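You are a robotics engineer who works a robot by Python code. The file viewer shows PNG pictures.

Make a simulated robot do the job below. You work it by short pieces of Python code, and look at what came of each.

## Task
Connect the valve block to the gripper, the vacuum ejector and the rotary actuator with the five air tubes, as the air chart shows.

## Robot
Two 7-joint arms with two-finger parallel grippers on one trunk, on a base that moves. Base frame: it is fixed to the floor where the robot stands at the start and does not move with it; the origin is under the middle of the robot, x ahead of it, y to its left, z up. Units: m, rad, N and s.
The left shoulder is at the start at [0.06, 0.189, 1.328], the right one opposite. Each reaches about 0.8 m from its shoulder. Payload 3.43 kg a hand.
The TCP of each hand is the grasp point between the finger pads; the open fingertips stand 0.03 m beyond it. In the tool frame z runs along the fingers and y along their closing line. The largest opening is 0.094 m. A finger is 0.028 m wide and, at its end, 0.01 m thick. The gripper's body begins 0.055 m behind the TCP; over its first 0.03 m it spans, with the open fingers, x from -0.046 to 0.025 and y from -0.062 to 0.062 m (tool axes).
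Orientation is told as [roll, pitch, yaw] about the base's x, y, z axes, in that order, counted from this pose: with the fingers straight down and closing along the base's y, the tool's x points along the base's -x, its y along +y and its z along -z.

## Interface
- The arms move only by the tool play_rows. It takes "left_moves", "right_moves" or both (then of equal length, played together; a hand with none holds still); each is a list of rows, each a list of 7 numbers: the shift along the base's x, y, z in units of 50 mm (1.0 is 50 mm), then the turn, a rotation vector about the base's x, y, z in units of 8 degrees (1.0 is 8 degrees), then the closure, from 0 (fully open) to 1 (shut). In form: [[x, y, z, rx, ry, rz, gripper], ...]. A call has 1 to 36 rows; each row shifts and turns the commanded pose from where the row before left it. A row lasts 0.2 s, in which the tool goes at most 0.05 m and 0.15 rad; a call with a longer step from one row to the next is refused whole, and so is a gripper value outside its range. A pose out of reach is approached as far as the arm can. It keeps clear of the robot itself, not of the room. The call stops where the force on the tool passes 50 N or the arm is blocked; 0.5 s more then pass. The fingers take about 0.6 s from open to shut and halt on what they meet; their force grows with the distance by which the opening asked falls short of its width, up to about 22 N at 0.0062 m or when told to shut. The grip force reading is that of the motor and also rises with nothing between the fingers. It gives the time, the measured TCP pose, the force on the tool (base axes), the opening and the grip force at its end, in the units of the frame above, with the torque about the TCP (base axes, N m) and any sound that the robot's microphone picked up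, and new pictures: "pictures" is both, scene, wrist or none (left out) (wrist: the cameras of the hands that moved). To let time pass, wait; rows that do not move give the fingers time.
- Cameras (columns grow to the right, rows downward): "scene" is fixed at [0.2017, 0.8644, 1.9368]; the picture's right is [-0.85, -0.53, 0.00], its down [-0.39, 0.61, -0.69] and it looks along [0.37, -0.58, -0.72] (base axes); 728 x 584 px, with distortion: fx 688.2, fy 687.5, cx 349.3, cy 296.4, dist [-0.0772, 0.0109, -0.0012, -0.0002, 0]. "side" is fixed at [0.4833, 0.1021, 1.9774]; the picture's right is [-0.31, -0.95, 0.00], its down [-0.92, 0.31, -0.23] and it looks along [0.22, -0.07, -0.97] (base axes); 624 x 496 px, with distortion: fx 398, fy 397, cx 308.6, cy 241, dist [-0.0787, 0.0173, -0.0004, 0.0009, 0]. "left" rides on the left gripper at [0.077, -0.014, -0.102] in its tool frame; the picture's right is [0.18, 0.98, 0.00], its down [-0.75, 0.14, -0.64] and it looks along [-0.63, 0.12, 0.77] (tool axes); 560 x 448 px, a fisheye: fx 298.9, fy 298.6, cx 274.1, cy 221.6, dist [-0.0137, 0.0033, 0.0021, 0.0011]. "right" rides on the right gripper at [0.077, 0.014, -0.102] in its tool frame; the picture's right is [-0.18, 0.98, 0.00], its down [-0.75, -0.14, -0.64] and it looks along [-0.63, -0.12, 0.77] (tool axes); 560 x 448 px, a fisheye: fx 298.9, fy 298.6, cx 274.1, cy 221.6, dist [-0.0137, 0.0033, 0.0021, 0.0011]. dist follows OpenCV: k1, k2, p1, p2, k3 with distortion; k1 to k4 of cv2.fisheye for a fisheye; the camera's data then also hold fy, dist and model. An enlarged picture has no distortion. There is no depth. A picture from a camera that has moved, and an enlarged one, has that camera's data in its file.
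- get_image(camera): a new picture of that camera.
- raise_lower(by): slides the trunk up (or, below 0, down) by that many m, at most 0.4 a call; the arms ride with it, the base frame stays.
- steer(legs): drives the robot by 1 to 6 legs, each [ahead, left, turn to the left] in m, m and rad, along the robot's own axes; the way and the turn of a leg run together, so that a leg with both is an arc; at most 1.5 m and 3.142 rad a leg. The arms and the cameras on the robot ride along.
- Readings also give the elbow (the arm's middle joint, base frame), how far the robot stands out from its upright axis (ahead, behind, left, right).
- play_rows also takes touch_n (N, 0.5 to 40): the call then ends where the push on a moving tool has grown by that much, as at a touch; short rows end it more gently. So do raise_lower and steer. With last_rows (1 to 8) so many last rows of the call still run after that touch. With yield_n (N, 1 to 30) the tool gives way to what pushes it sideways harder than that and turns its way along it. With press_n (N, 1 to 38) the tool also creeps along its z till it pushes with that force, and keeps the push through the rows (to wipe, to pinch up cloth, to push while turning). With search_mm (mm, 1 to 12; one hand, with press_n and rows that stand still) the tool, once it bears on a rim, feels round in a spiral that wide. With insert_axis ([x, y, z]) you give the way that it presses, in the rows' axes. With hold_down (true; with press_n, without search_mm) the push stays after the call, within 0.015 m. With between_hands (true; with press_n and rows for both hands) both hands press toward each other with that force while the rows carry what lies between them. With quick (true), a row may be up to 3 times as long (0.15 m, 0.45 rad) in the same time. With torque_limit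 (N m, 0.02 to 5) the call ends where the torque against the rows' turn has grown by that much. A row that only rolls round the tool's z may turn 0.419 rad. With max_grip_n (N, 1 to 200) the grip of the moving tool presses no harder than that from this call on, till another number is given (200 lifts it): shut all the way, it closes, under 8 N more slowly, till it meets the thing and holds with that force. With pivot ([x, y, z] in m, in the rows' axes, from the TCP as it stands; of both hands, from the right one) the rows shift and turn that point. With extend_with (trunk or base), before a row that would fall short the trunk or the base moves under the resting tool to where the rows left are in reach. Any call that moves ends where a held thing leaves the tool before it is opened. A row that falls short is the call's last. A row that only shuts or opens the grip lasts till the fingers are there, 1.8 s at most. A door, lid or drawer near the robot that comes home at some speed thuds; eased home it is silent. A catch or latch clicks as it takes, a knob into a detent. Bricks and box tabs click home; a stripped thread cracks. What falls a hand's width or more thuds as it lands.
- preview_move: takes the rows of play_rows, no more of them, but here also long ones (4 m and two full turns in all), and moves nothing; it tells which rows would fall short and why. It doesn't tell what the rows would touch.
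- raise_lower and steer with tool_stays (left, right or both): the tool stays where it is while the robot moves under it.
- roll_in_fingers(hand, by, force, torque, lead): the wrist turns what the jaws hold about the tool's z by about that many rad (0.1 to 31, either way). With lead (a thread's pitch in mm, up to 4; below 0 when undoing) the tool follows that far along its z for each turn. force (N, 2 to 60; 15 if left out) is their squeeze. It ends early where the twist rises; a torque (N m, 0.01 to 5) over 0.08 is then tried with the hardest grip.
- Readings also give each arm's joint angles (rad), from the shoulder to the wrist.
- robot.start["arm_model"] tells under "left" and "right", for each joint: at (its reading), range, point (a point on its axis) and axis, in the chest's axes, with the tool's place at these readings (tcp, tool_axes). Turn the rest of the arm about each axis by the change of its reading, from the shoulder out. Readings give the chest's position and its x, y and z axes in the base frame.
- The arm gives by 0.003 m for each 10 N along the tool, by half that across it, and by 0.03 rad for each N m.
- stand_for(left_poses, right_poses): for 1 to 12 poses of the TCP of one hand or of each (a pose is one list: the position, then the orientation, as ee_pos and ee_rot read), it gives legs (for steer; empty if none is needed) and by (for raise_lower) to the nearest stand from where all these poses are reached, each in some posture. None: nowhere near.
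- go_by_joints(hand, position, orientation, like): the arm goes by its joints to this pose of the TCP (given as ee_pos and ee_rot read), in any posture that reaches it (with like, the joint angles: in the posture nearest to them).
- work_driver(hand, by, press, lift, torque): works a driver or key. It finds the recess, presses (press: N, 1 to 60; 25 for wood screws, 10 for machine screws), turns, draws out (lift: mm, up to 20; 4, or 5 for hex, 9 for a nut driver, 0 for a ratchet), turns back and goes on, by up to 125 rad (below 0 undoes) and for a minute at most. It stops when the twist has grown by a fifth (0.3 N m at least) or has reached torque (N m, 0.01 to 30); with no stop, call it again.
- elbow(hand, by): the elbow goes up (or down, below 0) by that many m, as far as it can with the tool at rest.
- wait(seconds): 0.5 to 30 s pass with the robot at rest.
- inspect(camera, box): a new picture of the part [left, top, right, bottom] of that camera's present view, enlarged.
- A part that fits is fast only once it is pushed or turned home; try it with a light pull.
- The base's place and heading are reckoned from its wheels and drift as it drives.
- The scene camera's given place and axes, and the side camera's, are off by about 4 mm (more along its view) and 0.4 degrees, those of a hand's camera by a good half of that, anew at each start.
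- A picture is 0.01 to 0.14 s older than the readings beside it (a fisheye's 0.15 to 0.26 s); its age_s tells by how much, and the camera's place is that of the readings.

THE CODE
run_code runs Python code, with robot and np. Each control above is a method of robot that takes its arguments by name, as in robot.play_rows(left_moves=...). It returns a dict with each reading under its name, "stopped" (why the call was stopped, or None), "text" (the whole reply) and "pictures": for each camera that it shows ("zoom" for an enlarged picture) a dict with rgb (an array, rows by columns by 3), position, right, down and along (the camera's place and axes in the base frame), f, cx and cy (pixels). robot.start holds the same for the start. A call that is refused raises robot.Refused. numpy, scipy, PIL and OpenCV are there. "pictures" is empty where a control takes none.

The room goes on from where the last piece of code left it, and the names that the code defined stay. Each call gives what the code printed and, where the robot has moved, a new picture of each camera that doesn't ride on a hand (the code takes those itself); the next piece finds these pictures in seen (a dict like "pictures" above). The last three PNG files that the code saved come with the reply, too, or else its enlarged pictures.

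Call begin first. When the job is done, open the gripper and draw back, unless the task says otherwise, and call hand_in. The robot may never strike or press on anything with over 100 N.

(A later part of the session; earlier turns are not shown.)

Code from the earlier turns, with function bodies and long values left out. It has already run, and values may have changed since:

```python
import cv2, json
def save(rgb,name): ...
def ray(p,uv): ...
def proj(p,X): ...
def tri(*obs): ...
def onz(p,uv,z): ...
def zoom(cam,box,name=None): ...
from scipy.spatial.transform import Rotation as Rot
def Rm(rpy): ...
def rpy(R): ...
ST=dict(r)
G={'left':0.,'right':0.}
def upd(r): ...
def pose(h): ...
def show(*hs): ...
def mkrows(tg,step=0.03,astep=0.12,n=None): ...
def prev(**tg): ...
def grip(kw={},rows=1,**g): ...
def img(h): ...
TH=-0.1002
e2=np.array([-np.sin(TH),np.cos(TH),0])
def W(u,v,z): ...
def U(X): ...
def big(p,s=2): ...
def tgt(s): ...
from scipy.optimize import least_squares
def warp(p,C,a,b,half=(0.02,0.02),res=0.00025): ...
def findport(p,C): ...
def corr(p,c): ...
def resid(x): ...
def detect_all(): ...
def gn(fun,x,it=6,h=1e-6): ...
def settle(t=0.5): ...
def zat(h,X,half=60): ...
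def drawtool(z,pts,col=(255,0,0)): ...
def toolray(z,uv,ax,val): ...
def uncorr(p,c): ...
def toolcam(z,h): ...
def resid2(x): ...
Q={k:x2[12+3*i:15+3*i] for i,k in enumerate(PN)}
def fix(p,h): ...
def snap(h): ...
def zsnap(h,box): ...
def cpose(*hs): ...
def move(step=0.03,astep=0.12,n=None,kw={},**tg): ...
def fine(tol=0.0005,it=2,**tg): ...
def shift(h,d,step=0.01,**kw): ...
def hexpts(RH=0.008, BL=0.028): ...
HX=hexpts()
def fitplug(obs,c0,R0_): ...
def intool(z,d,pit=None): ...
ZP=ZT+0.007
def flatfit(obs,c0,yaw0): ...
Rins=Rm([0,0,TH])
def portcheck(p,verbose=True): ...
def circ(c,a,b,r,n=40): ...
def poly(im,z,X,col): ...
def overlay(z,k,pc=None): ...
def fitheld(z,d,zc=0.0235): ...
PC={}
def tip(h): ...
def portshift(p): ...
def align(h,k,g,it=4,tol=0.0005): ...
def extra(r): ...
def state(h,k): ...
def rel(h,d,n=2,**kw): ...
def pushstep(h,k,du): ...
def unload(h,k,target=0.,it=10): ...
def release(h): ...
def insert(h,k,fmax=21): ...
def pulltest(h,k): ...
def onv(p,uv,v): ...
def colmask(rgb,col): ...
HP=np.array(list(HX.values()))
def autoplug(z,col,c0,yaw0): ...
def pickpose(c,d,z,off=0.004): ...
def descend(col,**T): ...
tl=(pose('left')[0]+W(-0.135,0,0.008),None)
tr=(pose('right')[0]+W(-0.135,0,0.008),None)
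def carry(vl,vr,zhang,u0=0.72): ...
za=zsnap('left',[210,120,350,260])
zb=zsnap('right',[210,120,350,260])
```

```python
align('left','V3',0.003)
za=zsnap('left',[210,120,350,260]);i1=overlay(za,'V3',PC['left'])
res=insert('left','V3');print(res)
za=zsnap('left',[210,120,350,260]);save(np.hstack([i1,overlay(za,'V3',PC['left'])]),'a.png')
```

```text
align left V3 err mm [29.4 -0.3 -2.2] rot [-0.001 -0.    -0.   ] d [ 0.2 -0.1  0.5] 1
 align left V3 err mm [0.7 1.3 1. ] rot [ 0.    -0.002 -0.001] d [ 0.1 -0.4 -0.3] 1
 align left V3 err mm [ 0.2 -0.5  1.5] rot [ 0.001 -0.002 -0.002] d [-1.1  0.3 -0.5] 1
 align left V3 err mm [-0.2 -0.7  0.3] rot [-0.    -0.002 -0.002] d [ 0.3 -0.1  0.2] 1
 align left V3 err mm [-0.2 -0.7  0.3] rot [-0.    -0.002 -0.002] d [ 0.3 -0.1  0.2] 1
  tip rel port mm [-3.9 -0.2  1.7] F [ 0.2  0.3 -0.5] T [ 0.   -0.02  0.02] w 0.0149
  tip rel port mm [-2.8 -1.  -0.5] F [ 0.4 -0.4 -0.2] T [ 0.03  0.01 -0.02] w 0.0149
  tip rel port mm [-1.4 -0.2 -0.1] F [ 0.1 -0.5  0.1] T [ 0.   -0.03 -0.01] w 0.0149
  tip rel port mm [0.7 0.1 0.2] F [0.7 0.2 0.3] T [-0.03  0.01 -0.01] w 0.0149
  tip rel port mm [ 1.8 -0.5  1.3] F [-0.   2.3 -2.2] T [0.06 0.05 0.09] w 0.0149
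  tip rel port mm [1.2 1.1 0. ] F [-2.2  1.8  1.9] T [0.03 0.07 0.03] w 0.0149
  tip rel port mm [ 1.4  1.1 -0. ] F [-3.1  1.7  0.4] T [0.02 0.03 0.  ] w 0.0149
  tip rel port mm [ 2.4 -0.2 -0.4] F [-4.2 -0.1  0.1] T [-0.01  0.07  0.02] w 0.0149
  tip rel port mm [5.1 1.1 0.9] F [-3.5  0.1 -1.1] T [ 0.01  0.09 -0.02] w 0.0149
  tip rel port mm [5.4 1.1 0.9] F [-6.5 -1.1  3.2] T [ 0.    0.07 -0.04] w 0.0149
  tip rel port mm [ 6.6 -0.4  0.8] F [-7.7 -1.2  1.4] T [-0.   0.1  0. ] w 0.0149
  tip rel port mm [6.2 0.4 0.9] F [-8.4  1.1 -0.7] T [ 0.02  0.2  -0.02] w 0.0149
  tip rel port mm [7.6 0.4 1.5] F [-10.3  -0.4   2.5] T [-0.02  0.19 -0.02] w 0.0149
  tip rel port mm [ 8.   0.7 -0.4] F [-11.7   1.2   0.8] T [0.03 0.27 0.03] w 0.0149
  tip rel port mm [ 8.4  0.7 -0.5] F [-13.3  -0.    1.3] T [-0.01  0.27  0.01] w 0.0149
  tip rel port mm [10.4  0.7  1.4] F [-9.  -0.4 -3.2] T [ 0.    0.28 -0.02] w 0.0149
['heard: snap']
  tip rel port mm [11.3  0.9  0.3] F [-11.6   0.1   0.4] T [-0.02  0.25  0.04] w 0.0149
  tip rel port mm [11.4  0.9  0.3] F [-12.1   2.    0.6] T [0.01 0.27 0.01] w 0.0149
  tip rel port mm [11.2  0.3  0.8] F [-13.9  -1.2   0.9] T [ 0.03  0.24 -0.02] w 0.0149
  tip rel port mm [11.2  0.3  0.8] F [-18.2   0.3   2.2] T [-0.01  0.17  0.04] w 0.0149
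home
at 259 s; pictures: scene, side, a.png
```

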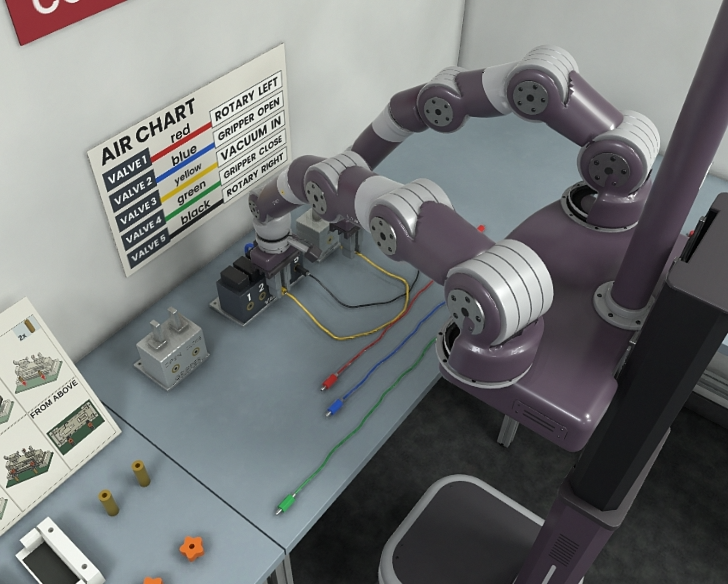

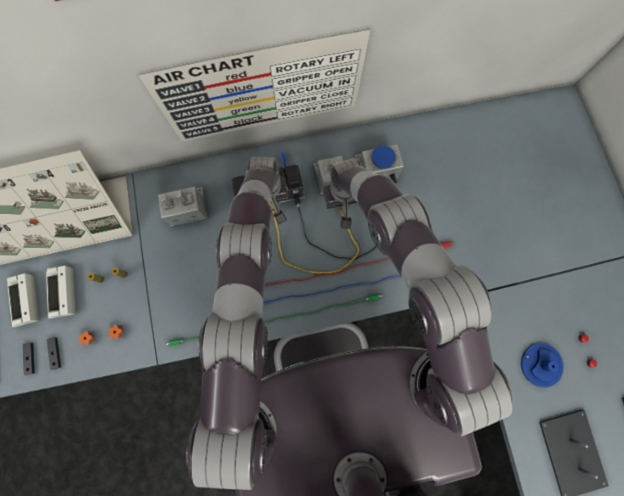

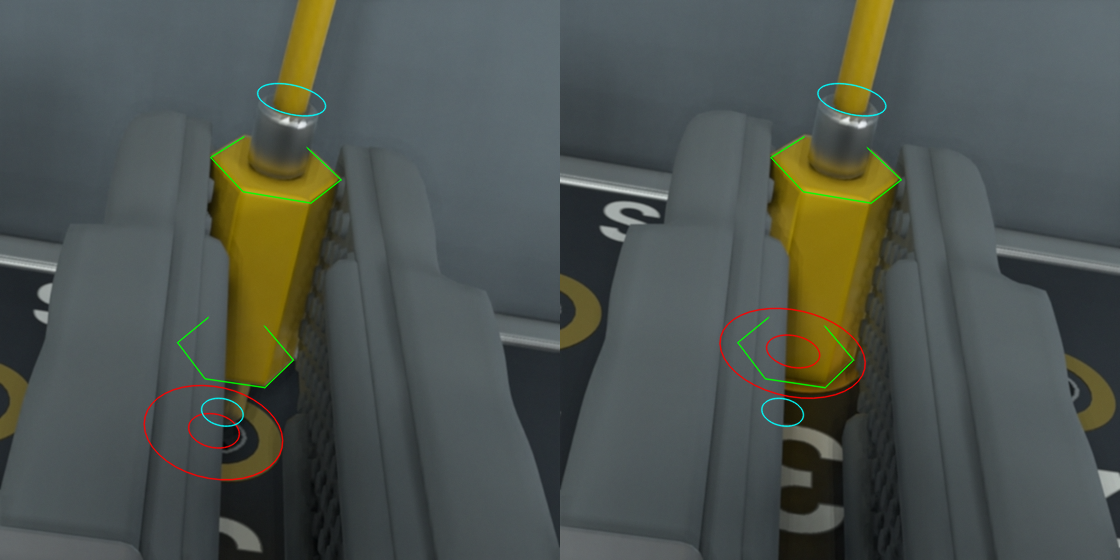

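```python
ok=pulltest('left','V3');print(ok)
if ok:
    release('left')
    move(left=(W(0.74,0.33,1.03),Rins))
    align('right','Vac',0.003)
    zb=zsnap('right',[210,120,350,260]);save(overlay(zb,'Vac',PC['right']),'a.png')
    zoom('scene',[255,190,375,310],'b.png')
```

```text
tip rel port mm [10.8  1.2  1.3] F [-10.6  -0.9  -0.5] T [0.02 0.16 0.01] w 0.0149
  tip rel port mm [12.3  0.5  0.7] F [-6.2  0.8 -1.2] T [0.02 0.16 0.03] w 0.0149
  tip rel port mm [12.1 -0.2  1.3] F [ 3.3 -1.1 -2.6] T [0.01 0.01 0.01] w 0.0149
True
[]
  open F [0.4775 0.249  0.1   ] 0.0229
[]
[]
 align right Vac err mm [20.1  0.9 -1.7] rot [0.002 0.003 0.006] d [ 0.3 -1.3 -0.7] 1
 align right Vac err mm [-1.1 -0.4  0.8] rot [0.001 0.003 0.006] d [-0.2 -1.2  0.2] 2
 align right Vac err mm [-0.1 -0.1  0.9] rot [0.001 0.002 0.004] d [ 0.1 -0.1  0.4] 2
 align right Vac err mm [-0.4  0.1 -0. ] rot [0.002 0.002 0.005] d [-0.3 -0.3  0.6] 2
at 273 s; pictures: scene, side, a.png, b.png
```

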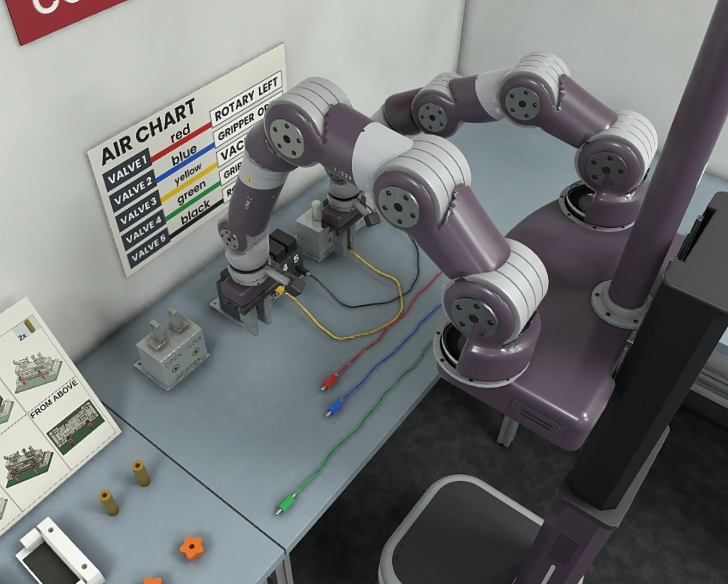

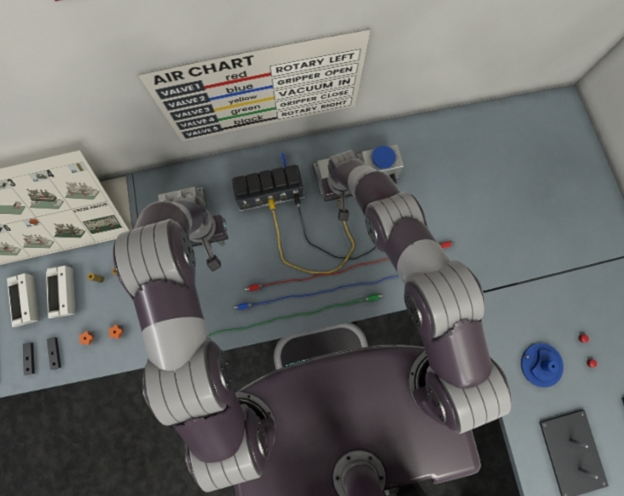

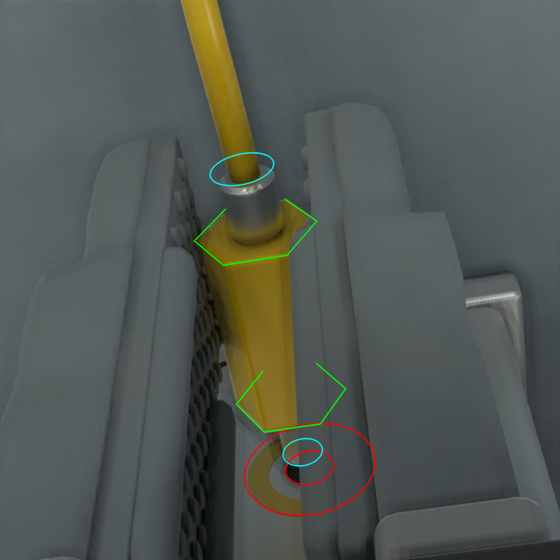

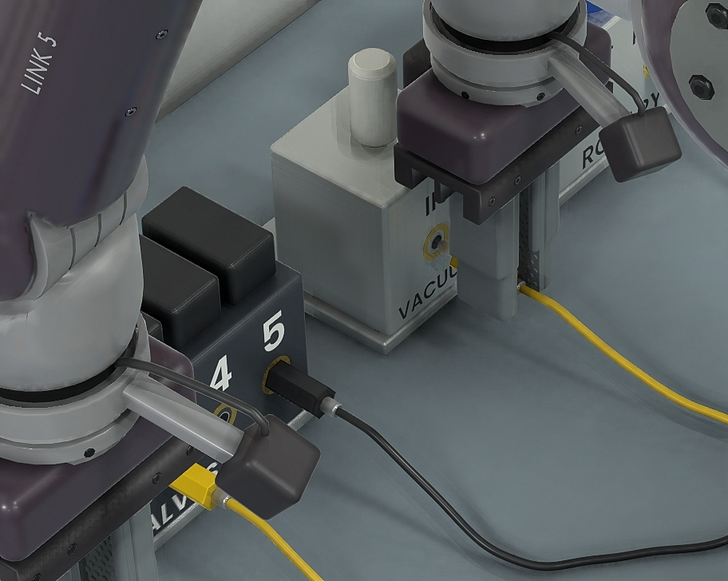

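```python
def insert(h,k,fmax=21):
    snapd=False
    for i in range(28):
        r=pushstep(h,k,0.0012)
        if 'snap' in r['text'] or 'click' in r['text']: snapd=True
        F=U(ST[h+'_force']);T=U(ST[h+'_torque']);dep=U(tip(h)-Q[k])[0]
        if r['stopped']: return 'stopped'
        if dep<0.002 and F[0]<-7: return 'missed'
        if snapd and F[0]<-14 and dep>0.0095: return 'home'
        if T[1]-(-F[0]*0.0235-F[2]*0.035)<-0.2: return 'hand touches? snap=%s'%snapd
        if F[0]<-fmax: return 'force, snap=%s'%snapd
        if dep>0.015: return 'too deep'
    return 'ran out'
res=insert('right','Vac');print(res)
zb=zsnap('right',[210,120,350,260]);save(overlay(zb,'Vac',PC['right']),'a.png')
zoom('scene',[290,185,370,265],'b.png')
```

```text
tip rel port mm [-2.6 -0.8  0.5] F [ 0.3 -0.8  0.5] T [ 0.01 -0.02 -0.02] w 0.0152
  tip rel port mm [-0.8 -0.6 -1. ] F [ 0.  -0.2 -0.1] T [ 0.01 -0.01 -0.01] w 0.0152
  tip rel port mm [ 1.1 -1.3 -1.2] F [ 0.3 -0.2 -0.7] T [ 0.03  0.03 -0.02] w 0.0152
  tip rel port mm [1.4 0.5 0.7] F [-1.1  0.5 -0.1] T [-0.03  0.07  0.04] w 0.0152
  tip rel port mm [1.6 0.3 0.5] F [-1.5  2.4  0.9] T [0.03 0.   0.1 ] w 0.0152
  tip rel port mm [2.  0.3 0.6] F [-2.8  1.4  2. ] T [0.05 0.01 0.09] w 0.0152
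  tip rel port mm [ 3.5 -0.3  0.1] F [-4.2  0.4  1. ] T [0.02 0.07 0.03] w 0.0152
  tip rel port mm [ 5.3  0.2 -0.3] F [-5.3 -1.7  1.7] T [-0.02  0.1  -0.03] w 0.0152
  tip rel port mm [ 5.3  0.2 -0.3] F [-4.2 -1.2  1.3] T [-0.07  0.08 -0.07] w 0.0152
  tip rel port mm [ 5.3 -0.5  1.3] F [-5.9  2.4 -1.6] T [0.1  0.14 0.1 ] w 0.0152
  tip rel port mm [6.2 1.  0.1] F [-7.6  1.2  2.5] T [0.02 0.13 0.  ] w 0.0152
  tip rel port mm [ 6.3  0.4 -1. ] F [-9.  -0.4  0.2] T [-0.02  0.23 -0.02] w 0.0152
  tip rel port mm [ 6.7 -0.8  0.2] F [-11.6  -0.4   1.2] T [0.02 0.23 0.  ] w 0.0152
  tip rel port mm [ 6.9 -0.9  0.2] F [-11.8   0.3   1.1] T [0.01 0.23 0.02] w 0.0152
  tip rel port mm [ 8.2 -0.2 -0.3] F [-13.2   1.9   1.9] T [0.05 0.22 0.04] w 0.0152
['heard: snap']
  tip rel port mm [11.1  1.1 -0.2] F [-9.4 -0.9  0.8] T [0.02 0.21 0.01] w 0.0152
  tip rel port mm [13.   0.4  0.6] F [-9.8  0.3  0.3] T [-0.03  0.22 -0.01] w 0.0152
  tip rel port mm [13.1  0.4  0.5] F [-12.4  -0.5   0.8] T [-0.03  0.28 -0.01] w 0.0152
  tip rel port mm [11.3 -1.1  0.3] F [-14.6   0.2   2.3] T [0.03 0.28 0.04] w 0.0152
home
at 294 s; pictures: scene, side, a.png, b.png
```

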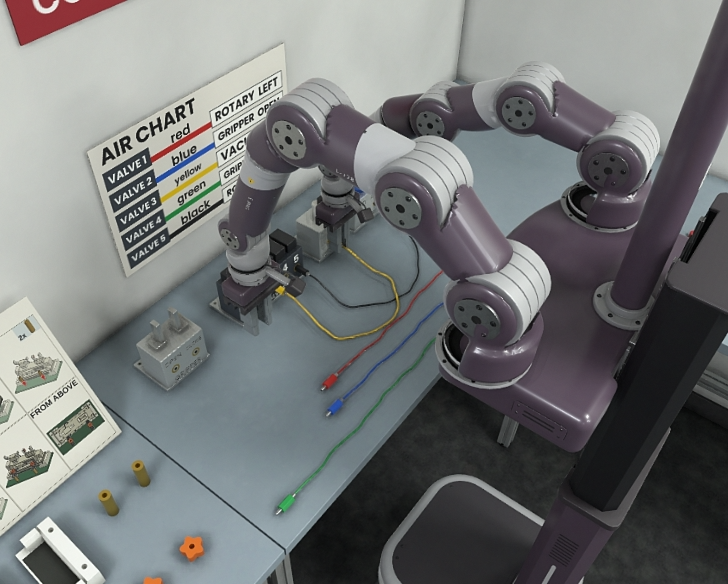

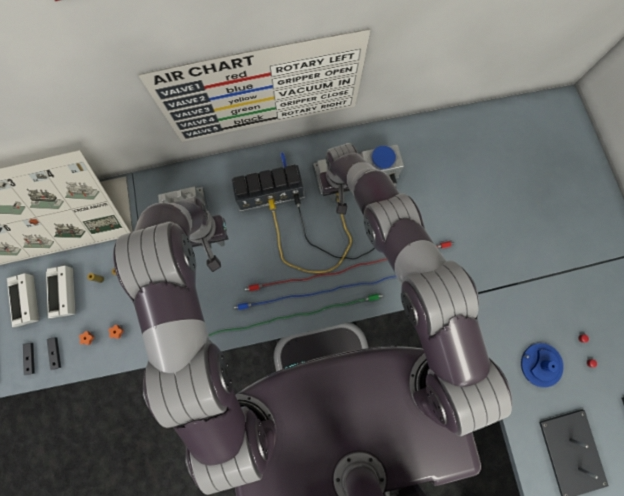

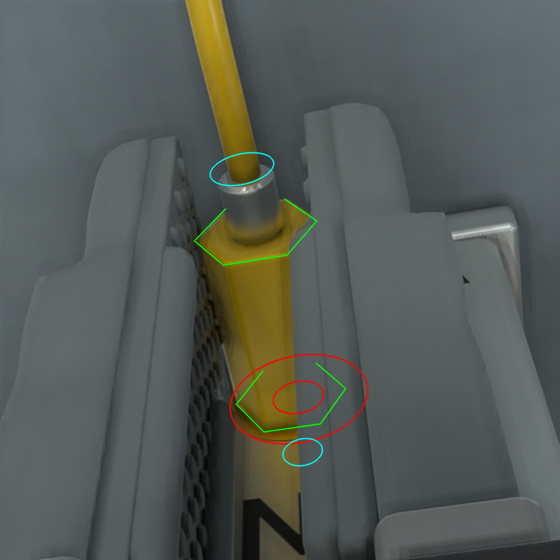

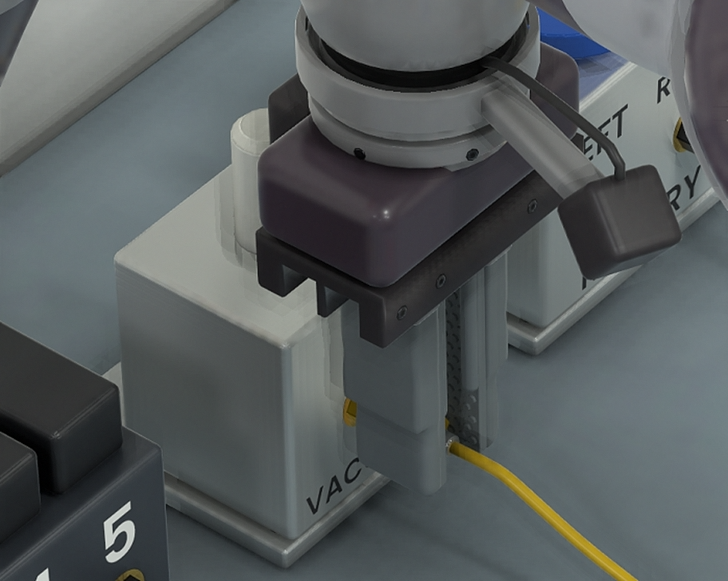

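```python
ok=pulltest('right','Vac');print(ok)
def autoplug(z,col,c0,yaw0):
    m=colmask(z['rgb'],col)
    dt=cv2.distanceTransform(m,cv2.DIST_L2,3);pk=np.unravel_index(dt.argmax(),dt.shape)
    k=int(dt.max()*1.3)|1;core=cv2.morphologyEx(cv2.morphologyEx(m,cv2.MORPH_CLOSE,np.ones((3,3),np.uint8)),cv2.MORPH_OPEN,cv2.getStructuringElement(cv2.MORPH_ELLIPSE,(k,k)))
    n,lab=cv2.connectedComponents(core);core=(lab==lab[pk]).astype(np.uint8)
    mm=m&cv2.dilate(core,np.ones((21,21),np.uint8))
    hull=cv2.convexHull(np.argwhere(mm)[:,::-1].astype(np.int32))[:,0].astype(float)
    th=np.linspace(0,2*np.pi,48,endpoint=False);Dn=np.stack([np.cos(th),np.sin(th)],1)
    sup=(hull@Dn.T).max(0);c1=onz(z,hull.mean(0),ZP)
    def f(x):
        R=Rot.from_euler('z',x[2]).as_matrix();return (proj(z,np.array([x[0],x[1],ZP])+HP@R.T)@Dn.T).max(0)-sup-x[3]
    s=least_squares(f,[c1[0],c1[1],yaw0,0],x_scale=[.001,.001,.05,1],loss='soft_l1',f_scale=2)
    c=np.array([s.x[0],s.x[1],ZP]);print('plug',col,U(c),'yaw',round(s.x[2],3),'grow',round(s.x[3],1),'err',round(np.std(s.fun),1))
    im=z['rgb'].copy();R=Rot.from_euler('z',s.x[2]).as_matrix()
    for e in 'ab': poly(im,z,[c+R@HX[e+n] for n in ('um','sm','tm','tp','sp','up')],(255,255,255))
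    return c,np.array([np.cos(s.x[2]),np.sin(s.x[2]),0]),im
def hover(col,l,r_):
    G['left']=G['right']=0.66
    tg=dict(left=(W(l[0]+0.04,l[1],1.0),Rm([0,0,TH+0.8])),right=(W(r_[0]+0.04,r_[1],1.0),Rm([0,0,TH-0.8])));print(prev(**tg));move(**tg)
    tg=dict(left=(W(l[0],l[1]+0.014,0.94),Rm([0,0,TH+np.pi/2])),right=(W(r_[0],r_[1]-0.014,0.94),Rm([0,0,TH-np.pi/2])));print(prev(**tg));move(**tg)
    cpose('left','right');show()
    za=zat('left',W(*l,ZP),70);zb=zat('right',W(*r_,ZP),70)
    cL,dL,i1=autoplug(za,col,None,TH+np.pi/2);cR,dR,i2=autoplug(zb,col,None,TH-np.pi/2)
    save(np.hstack([i1,i2]),'a.png');save(np.hstack([snap('left')['rgb'],snap('right')['rgb']]),'b.png')
    return cL,dL,cR,dR
if ok:
    release('right');move(right=(W(0.76,-0.03,1.02),Rins))
    zoom('scene',[255,190,405,320],'c.png')
    cL,dL,cR,dR=hover('red',(0.626,0.272),(0.627,-0.291))
```

```text
tip rel port mm [11.3 -1.1  0.3] F [-8.1 -0.3 -2.1] T [-0.03  0.31  0.08] w 0.0152
  tip rel port mm [11.5  1.   0.7] F [-1.8 -0.2 -3.9] T [-0.02  0.19  0.  ] w 0.0152
  tip rel port mm [10.5  0.1  0.2] F [-1.8  1.5 -3.5] T [0.05 0.12 0.03] w 0.0152
  tip rel port mm [11.5  0.8  1.2] F [ 4.4  1.6 -4.2] T [0.02 0.04 0.1 ] w 0.0152
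True
[]
  open F [-0.1595  0.587   0.3   ] 0.0226
[]
[]
every row is in reach
every row is in reach
left pos [0.652  0.2211 0.9403] rot [-0.0036  0.0063  1.465 ] F [-0.1  0.   0.1] T [ 0.   -0.04 -0.01] w 0.0317 gf 0.1 q [-0.07  0.91  0.55  1.77 -0.06 -0.1   1.7 ]
right pos [ 0.5924 -0.368   0.9377] rot [ 0.0019 -0.     -1.6677] F [ 0.7 -0.1  0.4] T [ 0.   -0.03  0.04] w 0.0321 gf 0.1 q [0.67 0.75 1.04 1.02 0.01 0.34 0.89]
 stopped None chest [0.2803, 0.0892, 1.3377] t 310.0
plug red [0.6274 0.2727 0.8665] yaw 1.471 grow 1.7 err 0.9
plug red [ 0.6262 -0.2889  0.8665] yaw -1.674 grow 1.4 err 0.6
at 310 s; pictures: scene, side, c.png, a.png, b.png
```

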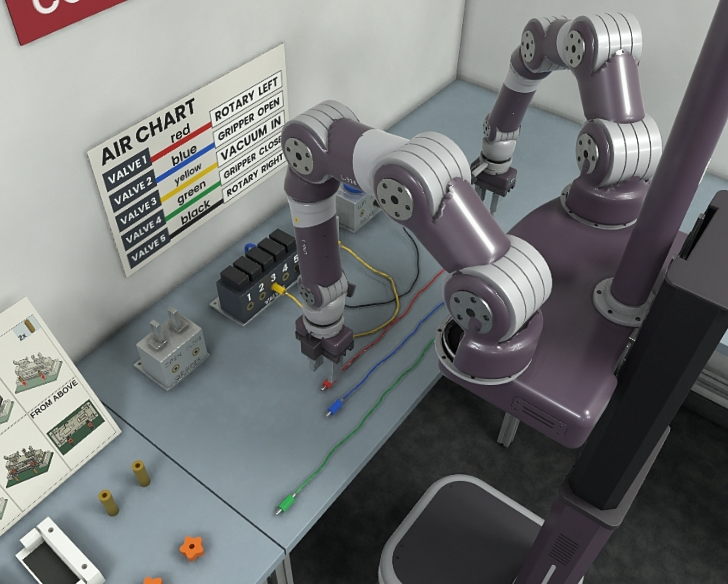

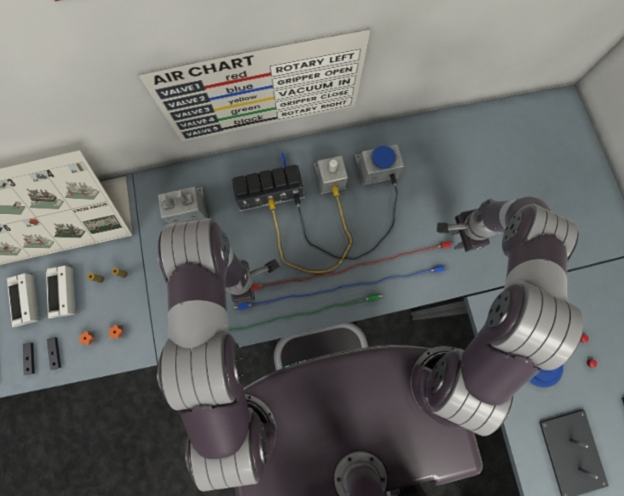

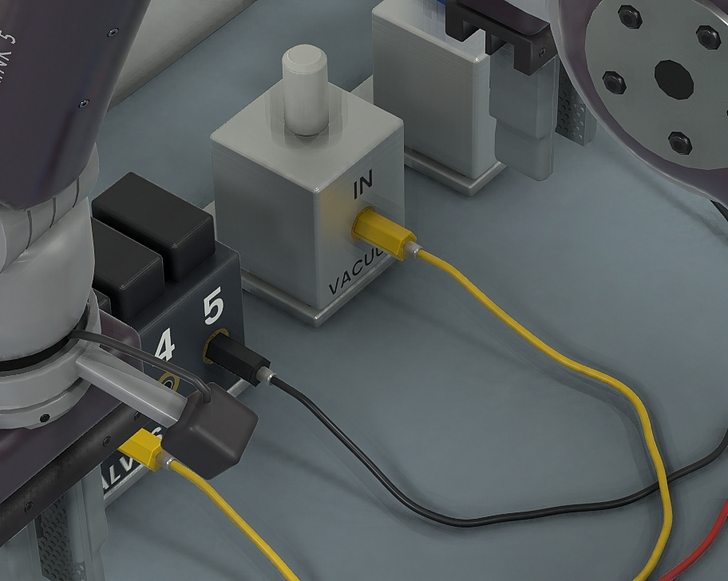

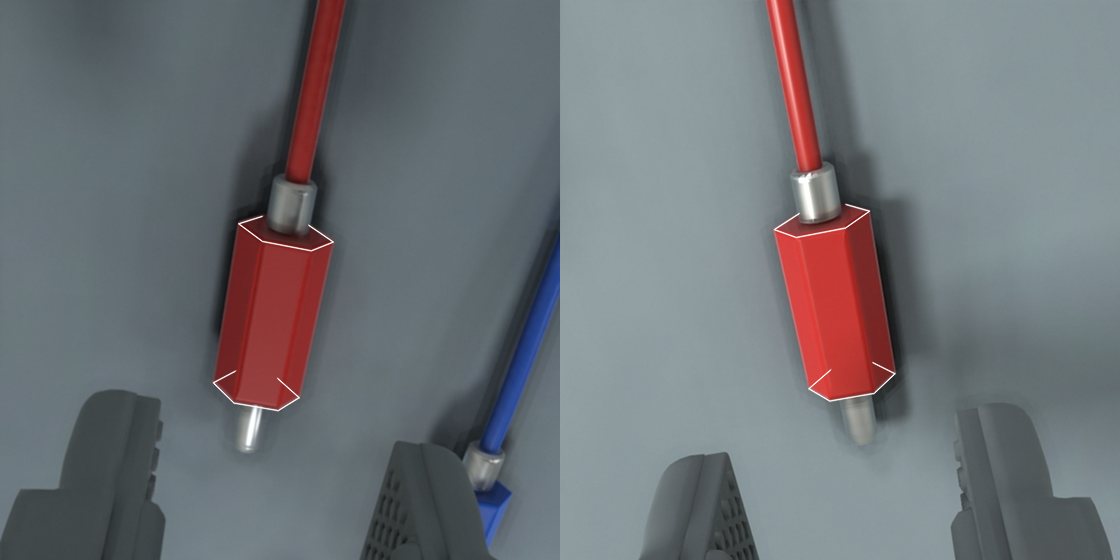

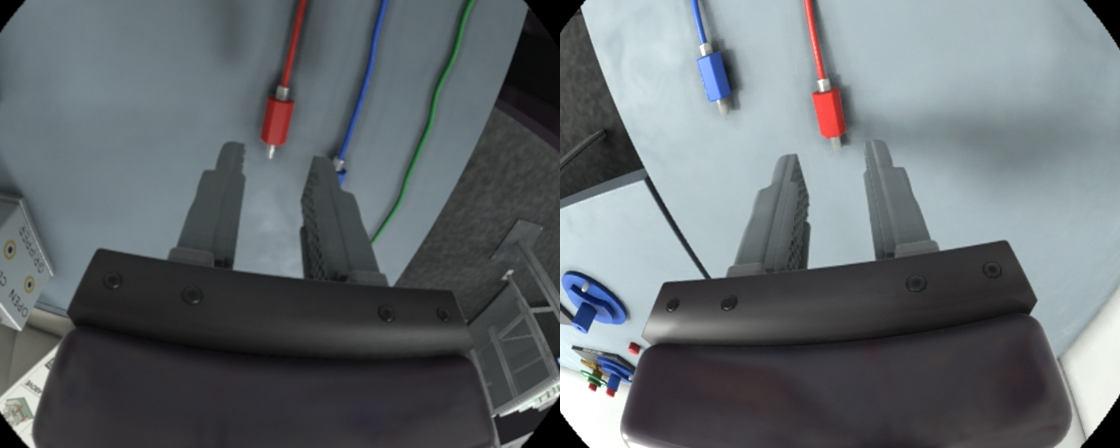

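```python
descend('red',left=(cL,dL,0.007),right=(cR,dR,0.006))
zoom('side',[290,235,370,300],'b.png')
```

```text
plug red [0.6277 0.2707 0.8665] yaw 1.303 grow 10.6 err 7.7
left True z 0.8899 plug in tool [-0.0047 -0.0004  0.0234] rot [-0.0071 -0.0012  1.4659]
plug red [ 0.6279 -0.2865  0.8665] yaw -1.687 grow 3.6 err 2.2
right True z 0.8891 plug in tool [-0.0042  0.0005  0.0226] rot [ 0.0011  0.0024 -1.6765]
at 320 s; pictures: scene, side, a.png, b.png
```

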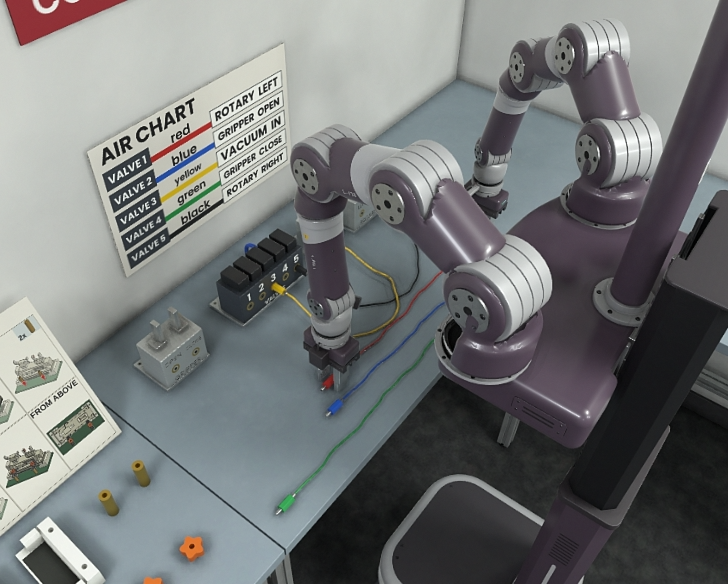

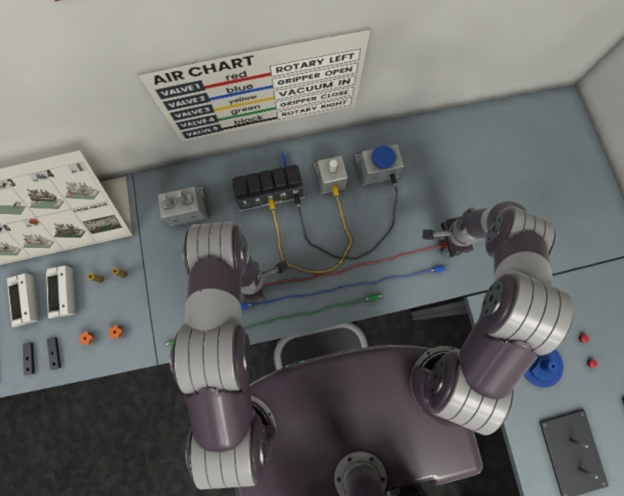

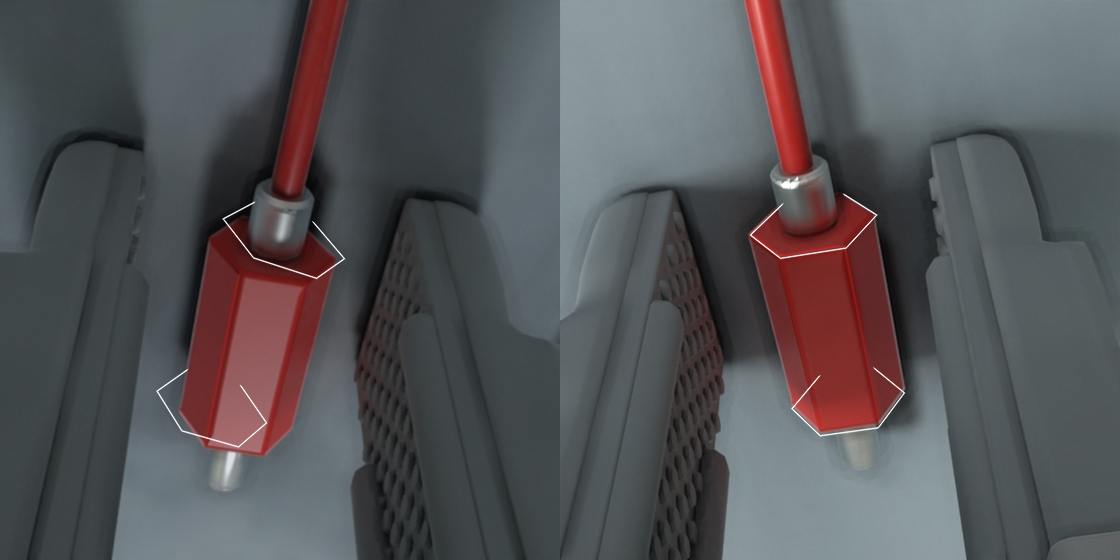

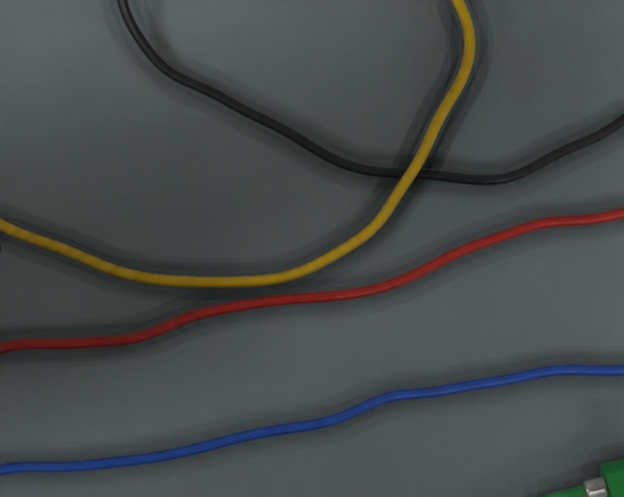

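```python
def closelift():
    grip(left=0.78,right=0.78);grip(left=1,right=1);settle()
    r=move(left=(pose('left')[0]+W(0,-0.001,0.012),None),right=(pose('right')[0]+W(0,0.001,0.012),None),step=0.003);settle(1);show()
    return not r['stopped'] and ST['left_grip_width']>0.013 and ST['right_grip_width']>0.013
if closelift():
    move(left=(pose('left')[0]+W(-0.012,-0.001,0.06),None),right=(pose('right')[0]+W(-0.012,0.001,0.06),None),step=0.008)
    print(carry(Q['V1']@e2,Q['RL']@e2,1.08))
    za=zsnap('left',[210,120,350,260]);zb=zsnap('right',[210,120,350,260]);save(np.hstack([za['rgb'],zb['rgb']]),'a.png')
    save(np.hstack([snap('left')['rgb'],snap('right')['rgb']]),'b.png')
```

```text
left pos [0.6495 0.2008 0.9028] rot [-0.003 -0.004  1.468] F [ 0.1 -0.1  0.5] T [-0.02  0.01 -0.02] w 0.0151 gf 22.0 q [-0.14  1.03  0.56  1.66  0.03 -0.11  1.68]
right pos [ 0.5947 -0.3421  0.9013] rot [-0.002  0.003 -1.674] F [ 0.1  0.1 -0.3] T [ 0.02 -0.01  0.03] w 0.015 gf 22.1 q [0.61 0.85 1.04 0.97 0.01 0.27 0.95]
 stopped None chest [0.2804, 0.0891, 1.3377] t 323.7
left pos [0.8134 0.1643 0.9264] rot [ 0.001   0.0034 -0.0996] F [ 0.1 -0.1  0.1] T [ 0.01  0.01 -0.02] w 0.0151 gf 22.1 q [-0.13  1.22  0.29  1.14  0.    0.49  0.13]
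right pos [ 0.7762 -0.2084  0.9265] rot [-0.0017  0.0031 -0.0979] F [-0.2 -0.6 -0.2] T [-0.02 -0.01  0.  ] w 0.015 gf 22.5 q [ 0.13  1.05  0.71  0.78 -0.    0.59 -0.12]
 stopped None chest [0.2811, 0.0896, 1.3253] t 337.0
True
at 337 s; pictures: scene, side, a.png, b.png
```

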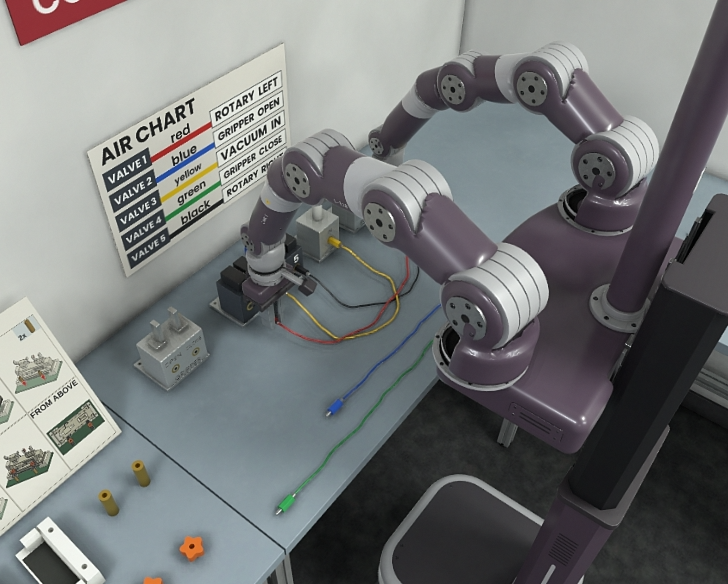

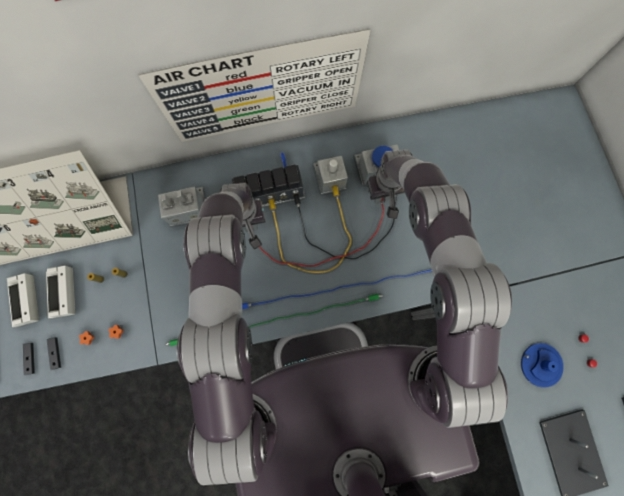

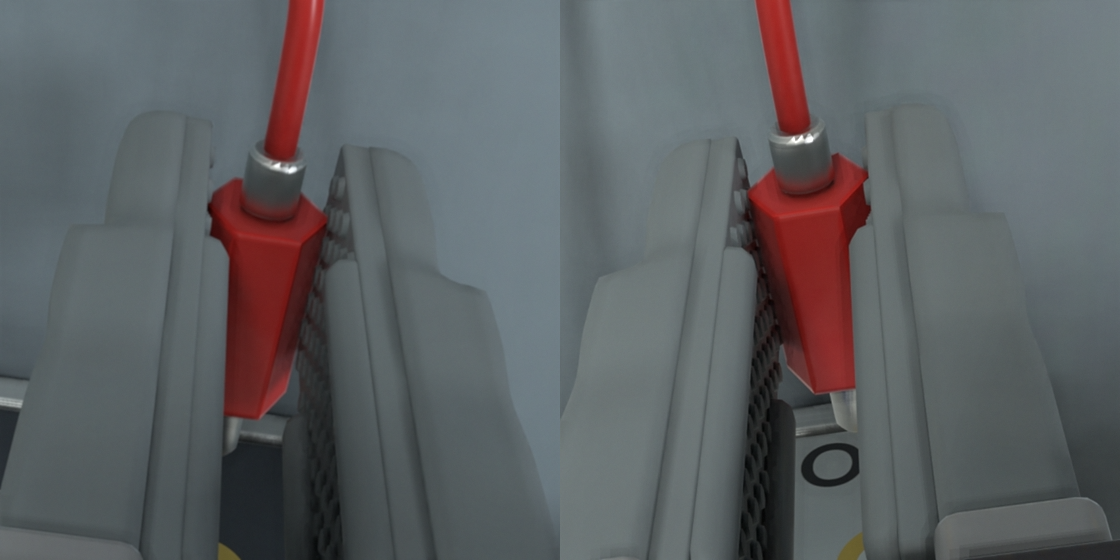

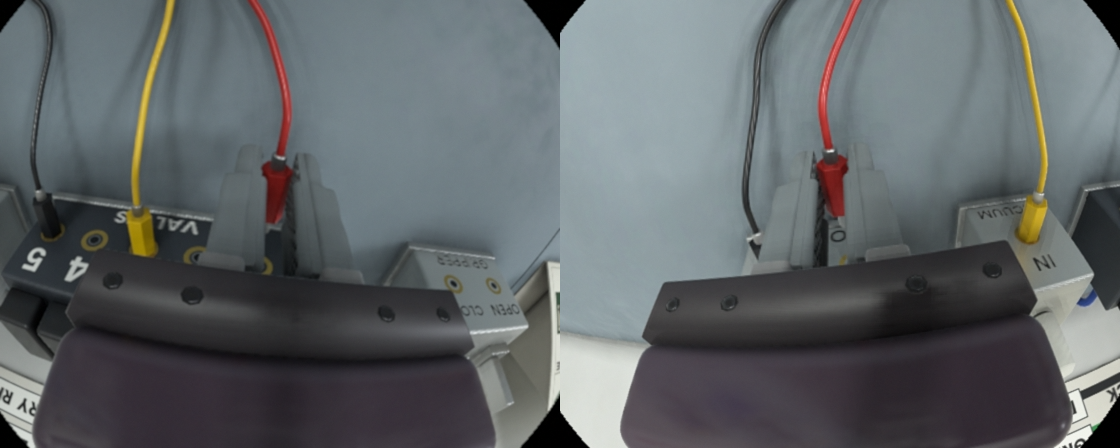

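```python
PC['left']=fitheld(za,dict(atm=(236,236),atp=(300,247),btp=(259,417),asm=(209,203),asp=(327,221),aum=(235,178)))
PC['right']=fitheld(zb,dict(atm=(215,217),atp=(282,208),btm=(253,392),asm=(189,195),asp=(308,172),aup=(278,154)))
def doplug(h,k):
    align(h,k,0.003)
    z=zsnap(h,[210,120,350,260]);i1=overlay(z,k,PC[h])
    res=insert(h,k);print(res)
    z=zsnap(h,[210,120,350,260]);save(np.hstack([i1,overlay(z,k,PC[h])]),'a.png')
    if res=='home':
        ok=pulltest(h,k);print('holds',ok)
        if ok: release(h)
        return ok
    return False
ok=doplug('left','V1')
```

```text
held [-0.0074  0.0002 -0.0243] [ 0.2  0.   2.2 -1.1 -0.6  3.6 -5.4 -1.7  3.5 -0.2  0.1  0.6]
held [-0.0048 -0.0001  0.007 ] [-0.6  0.4 -2.2 -1.1  3.7  2.4 -4.  -0.9  3.   1.4  0.5 -1.5]
 align left V1 err mm [24.6  0.6  0.6] rot [-0.001 -0.003 -0.001] d [-1.  -1.  -0.5] 2
 align left V1 err mm [-0.6 -0.2 -0.3] rot [-0.002 -0.003  0.002] d [-0.   1.   0.1] 2
  tip rel port mm [-0.9 -0.4  0.6] F [-0.4  0.2 -0.6] T [ 0.02  0.01 -0.01] w 0.0151
  tip rel port mm [-1.  -1.2  1. ] F [-0.6  0.   0. ] T [0.03 0.02 0.02] w 0.0151
  tip rel port mm [1.5 0.  0.6] F [-0.9  1.6  1.2] T [ 0.01 -0.03  0.02] w 0.0151
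  tip rel port mm [1.3 0.7 0. ] F [-1.9  1.4 -2.1] T [0.01 0.1  0.03] w 0.0151
  tip rel port mm [ 2.9 -0.3 -0.3] F [-2.4  0.3 -0.3] T [0.02 0.08 0.06] w 0.0151
  tip rel port mm [5.2 0.8 0.1] F [-6.1  0.1  0.7] T [-0.01  0.13  0.  ] w 0.0151
  tip rel port mm [4.4 0.9 0.5] F [-4.8  1.8  2. ] T [0.05 0.07 0.05] w 0.0151
  tip rel port mm [ 4.8 -0.3 -0.3] F [-4.6  1.9 -1.1] T [0.07 0.11 0.02] w 0.0151
  tip rel port mm [6.6 0.6 1.5] F [-6.1  1.8  0.1] T [0.02 0.12 0.01] w 0.0151
  tip rel port mm [6.9 0.6 1.5] F [-7.6 -0.3  1.4] T [-0.01  0.14  0.04] w 0.0151
  tip rel port mm [ 7.  -0.3 -0.8] F [-9.5  2.2  0.4] T [0.01 0.15 0.04] w 0.0151
  tip rel port mm [ 7.3  0.9 -0.5] F [-11.1   1.5   1.5] T [-0.01  0.18 -0.01] w 0.0151
  tip rel port mm [7.7 0.8 0.1] F [-12.7  -1.1   1.4] T [-0.03  0.23 -0.07] w 0.0151
['heard: snap']
  tip rel port mm [11.5  0.6  0.4] F [-9.5 -0.7  1.6] T [-0.02  0.18 -0.03] w 0.0151
  tip rel port mm [11.5  0.6  0.4] F [-9.1 -0.2  0.2] T [ 0.    0.15 -0.03] w 0.0151
  tip rel port mm [11.9 -0.   0.4] F [-9.5 -0.8 -0.5] T [-0.05  0.23  0.01] w 0.0151
  tip rel port mm [12.  -0.   0.5] F [-12.2  -1.2   0.3] T [-0.03  0.28 -0.02] w 0.0151
  tip rel port mm [11.   0.1 -1.3] F [-14.6  -1.1   1.5] T [-0.04  0.24  0.01] w 0.0151
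home
  tip rel port mm [12.6  0.2  0.8] F [-6.2 -0.3 -3.2] T [-0.01  0.26 -0.03] w 0.0151
  tip rel port mm [12.9  0.2  0. ] F [-2.5  1.8 -2.5] T [0.01 0.17 0.03] w 0.0151
  tip rel port mm [12.9  0.2  0.1] F [-2.1 -0.7 -3.4] T [-0.02  0.15  0.  ] w 0.0151
  tip rel port mm [12.7  0.1 -0.5] F [ 2.8 -0.8 -1.4] T [-0.02  0.04 -0.02] w 0.0151
  tip rel port mm [12.7  0.1 -0.5] F [ 4.6 -0.2 -1.1] T [-0.03 -0.02 -0.01] w 0.0151
holds True
[]
  open F [ 0.0005 -1.005   0.2   ] 0.0229
[]
[]
at 369 s; pictures: scene, side, a.png
```

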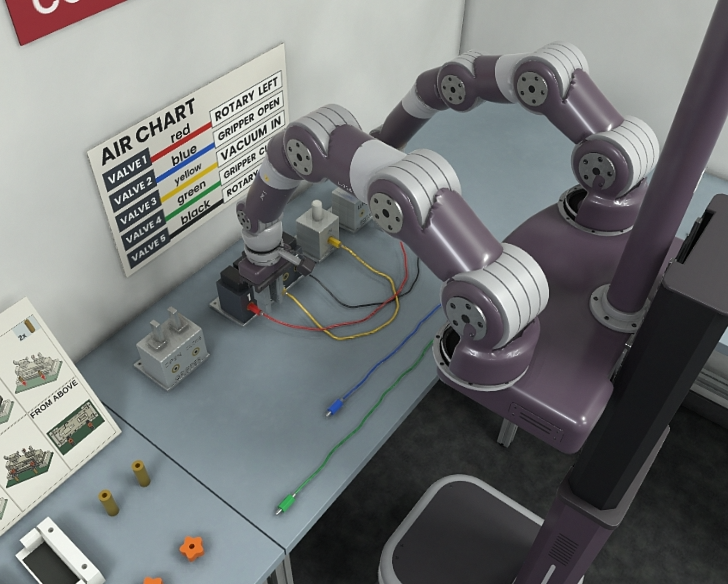

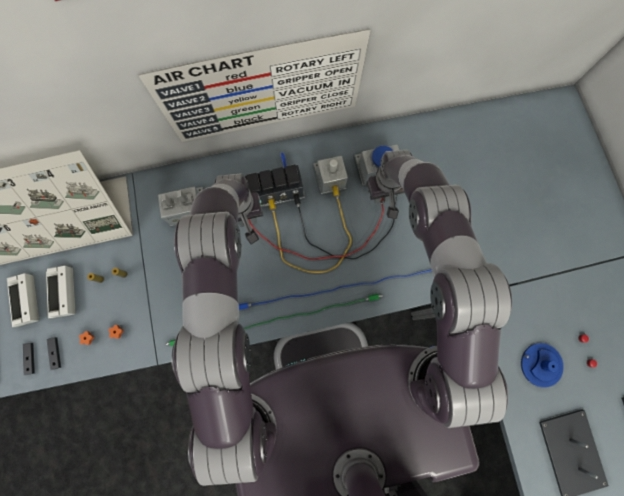

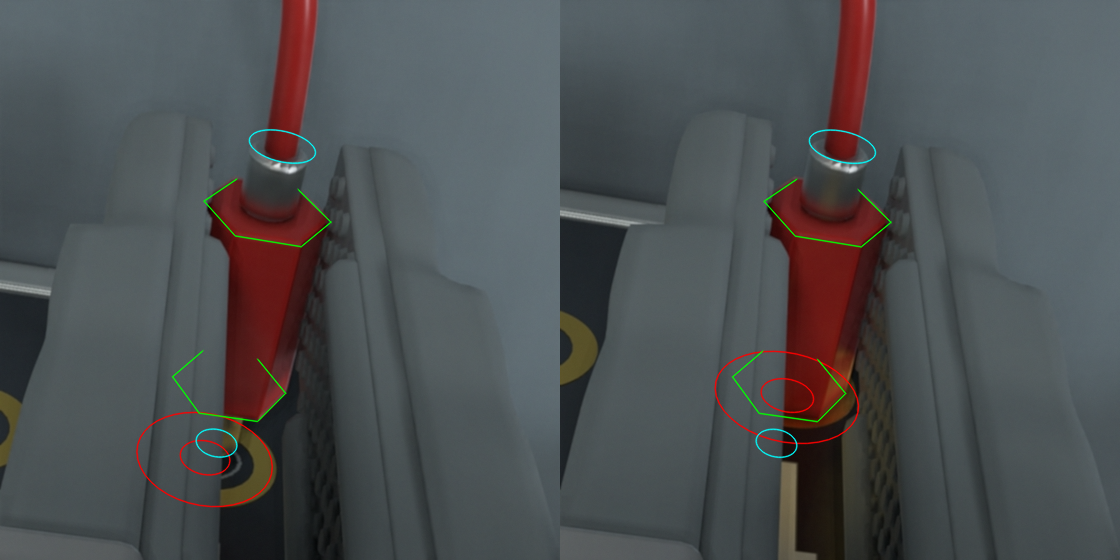

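```python
move(left=(W(0.72,0.36,1.03),Rins))
ok=doplug('right','RL')
if ok:
    move(right=(W(0.77,-0.15,0.99),Rins));settle();save(big(snap('right')),'b.png')
```

```text
align right RL err mm [27.8  0.   0.6] rot [ 0.002 -0.002 -0.001] d [0. 0. 0.] 0
 align right RL err mm [ 1.5  0.  -0.7] rot [ 0.002 -0.003 -0.002] d [0. 0. 0.] 0
 align right RL err mm [ 0.1  0.1 -0.5] rot [ 0.003 -0.003 -0.   ] d [0. 0. 0.] 0
 align right RL err mm [-0.   0.1 -0.4] rot [ 0.003 -0.003 -0.   ] d [0. 0. 0.] 0
  tip rel port mm [-2.1  0.1 -0.6] F [ 1.  -0.8 -0.6] T [-0.05 -0.01  0.  ] w 0.015
  tip rel port mm [-0.6  0.3 -1. ] F [-0.1  1.8  0.1] T [-0.02  0.03  0.01] w 0.015
  tip rel port mm [1.  0.  1.3] F [-1.  -0.8  1.6] T [ 0.02 -0.03 -0.01] w 0.015
  tip rel port mm [ 1.  -0.1 -1. ] F [-1.7  0.2  0. ] T [-0.01  0.01 -0.02] w 0.015
  tip rel port mm [ 2.9 -0.4  0. ] F [-2.7 -0.9  1.4] T [-0.01  0.03 -0.01] w 0.015
  tip rel port mm [ 4.   0.1 -0.7] F [-3.2  1.5  1.1] T [0.01 0.04 0.07] w 0.015
  tip rel port mm [ 4.8 -0.3  0.3] F [-4.8  0.6 -0.4] T [ 0.05  0.13 -0.01] w 0.015
  tip rel port mm [ 5.8 -0.4 -0.1] F [-4.2  0.6  0. ] T [0.   0.15 0.02] w 0.015
  tip rel port mm [ 5.9 -0.4 -0.2] F [-5.3 -0.1 -1. ] T [0.   0.09 0.02] w 0.015
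  tip rel port mm [ 5.7  0.4 -0.9] F [-6.6  0.4  0.2] T [0.02 0.15 0.01] w 0.015
  tip rel port mm [ 5.9  0.5 -0.9] F [-8.   0.2  0.4] T [0.02 0.15 0.01] w 0.015
  tip rel port mm [ 6.8  0.1 -0.1] F [-9.5  0.7  0. ] T [0.03 0.24 0.05] w 0.015
  tip rel port mm [ 8.3 -0.4 -0.4] F [-11.9   2.7  -0.3] T [0.05 0.23 0.06] w 0.015
  tip rel port mm [11.1  1.  -1. ] F [-9.7 -1.3  1.5] T [-0.07  0.17 -0.06] w 0.015
  tip rel port mm [11.3 -0.1 -0.1] F [-9.6 -0.1  0.4] T [0.01 0.21 0.02] w 0.015
  tip rel port mm [11.9  0.2 -0.5] F [-10.8  -1.9  -0.2] T [-0.    0.23  0.01] w 0.015
  tip rel port mm [11.9  0.2 -0.6] F [-12.9   0.1   0.7] T [-0.04  0.24  0.01] w 0.015
  tip rel port mm [11.8 -0.1 -0.4] F [-16.    0.1   1.8] T [-0.05  0.28 -0.02] w 0.015
  tip rel port mm [12.6  1.5 -0.1] F [-18.1  -0.9   1. ] T [0.04 0.35 0.01] w 0.015
  tip rel port mm [12.6  1.5 -0.2] F [-18.6   1.3   0.5] T [0.05 0.33 0.01] w 0.015
  tip rel port mm [13.5  0.2 -0.3] F [-19.4   0.6   2.7] T [0.01 0.37 0.  ] w 0.015
  tip rel port mm [13.5  1.3 -2.1] F [-20.2  -1.4   0.3] T [-0.03  0.42 -0.02] w 0.015
  tip rel port mm [14.   1.7 -3. ] F [-20.5  -0.2   1.5] T [0.   0.46 0.03] w 0.015
  tip rel port mm [13.3  1.  -1.5] F [-23.6   0.8   1.8] T [0.03 0.43 0.03] w 0.015
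force, snap=False
at 400 s; pictures: scene, side, a.png
```

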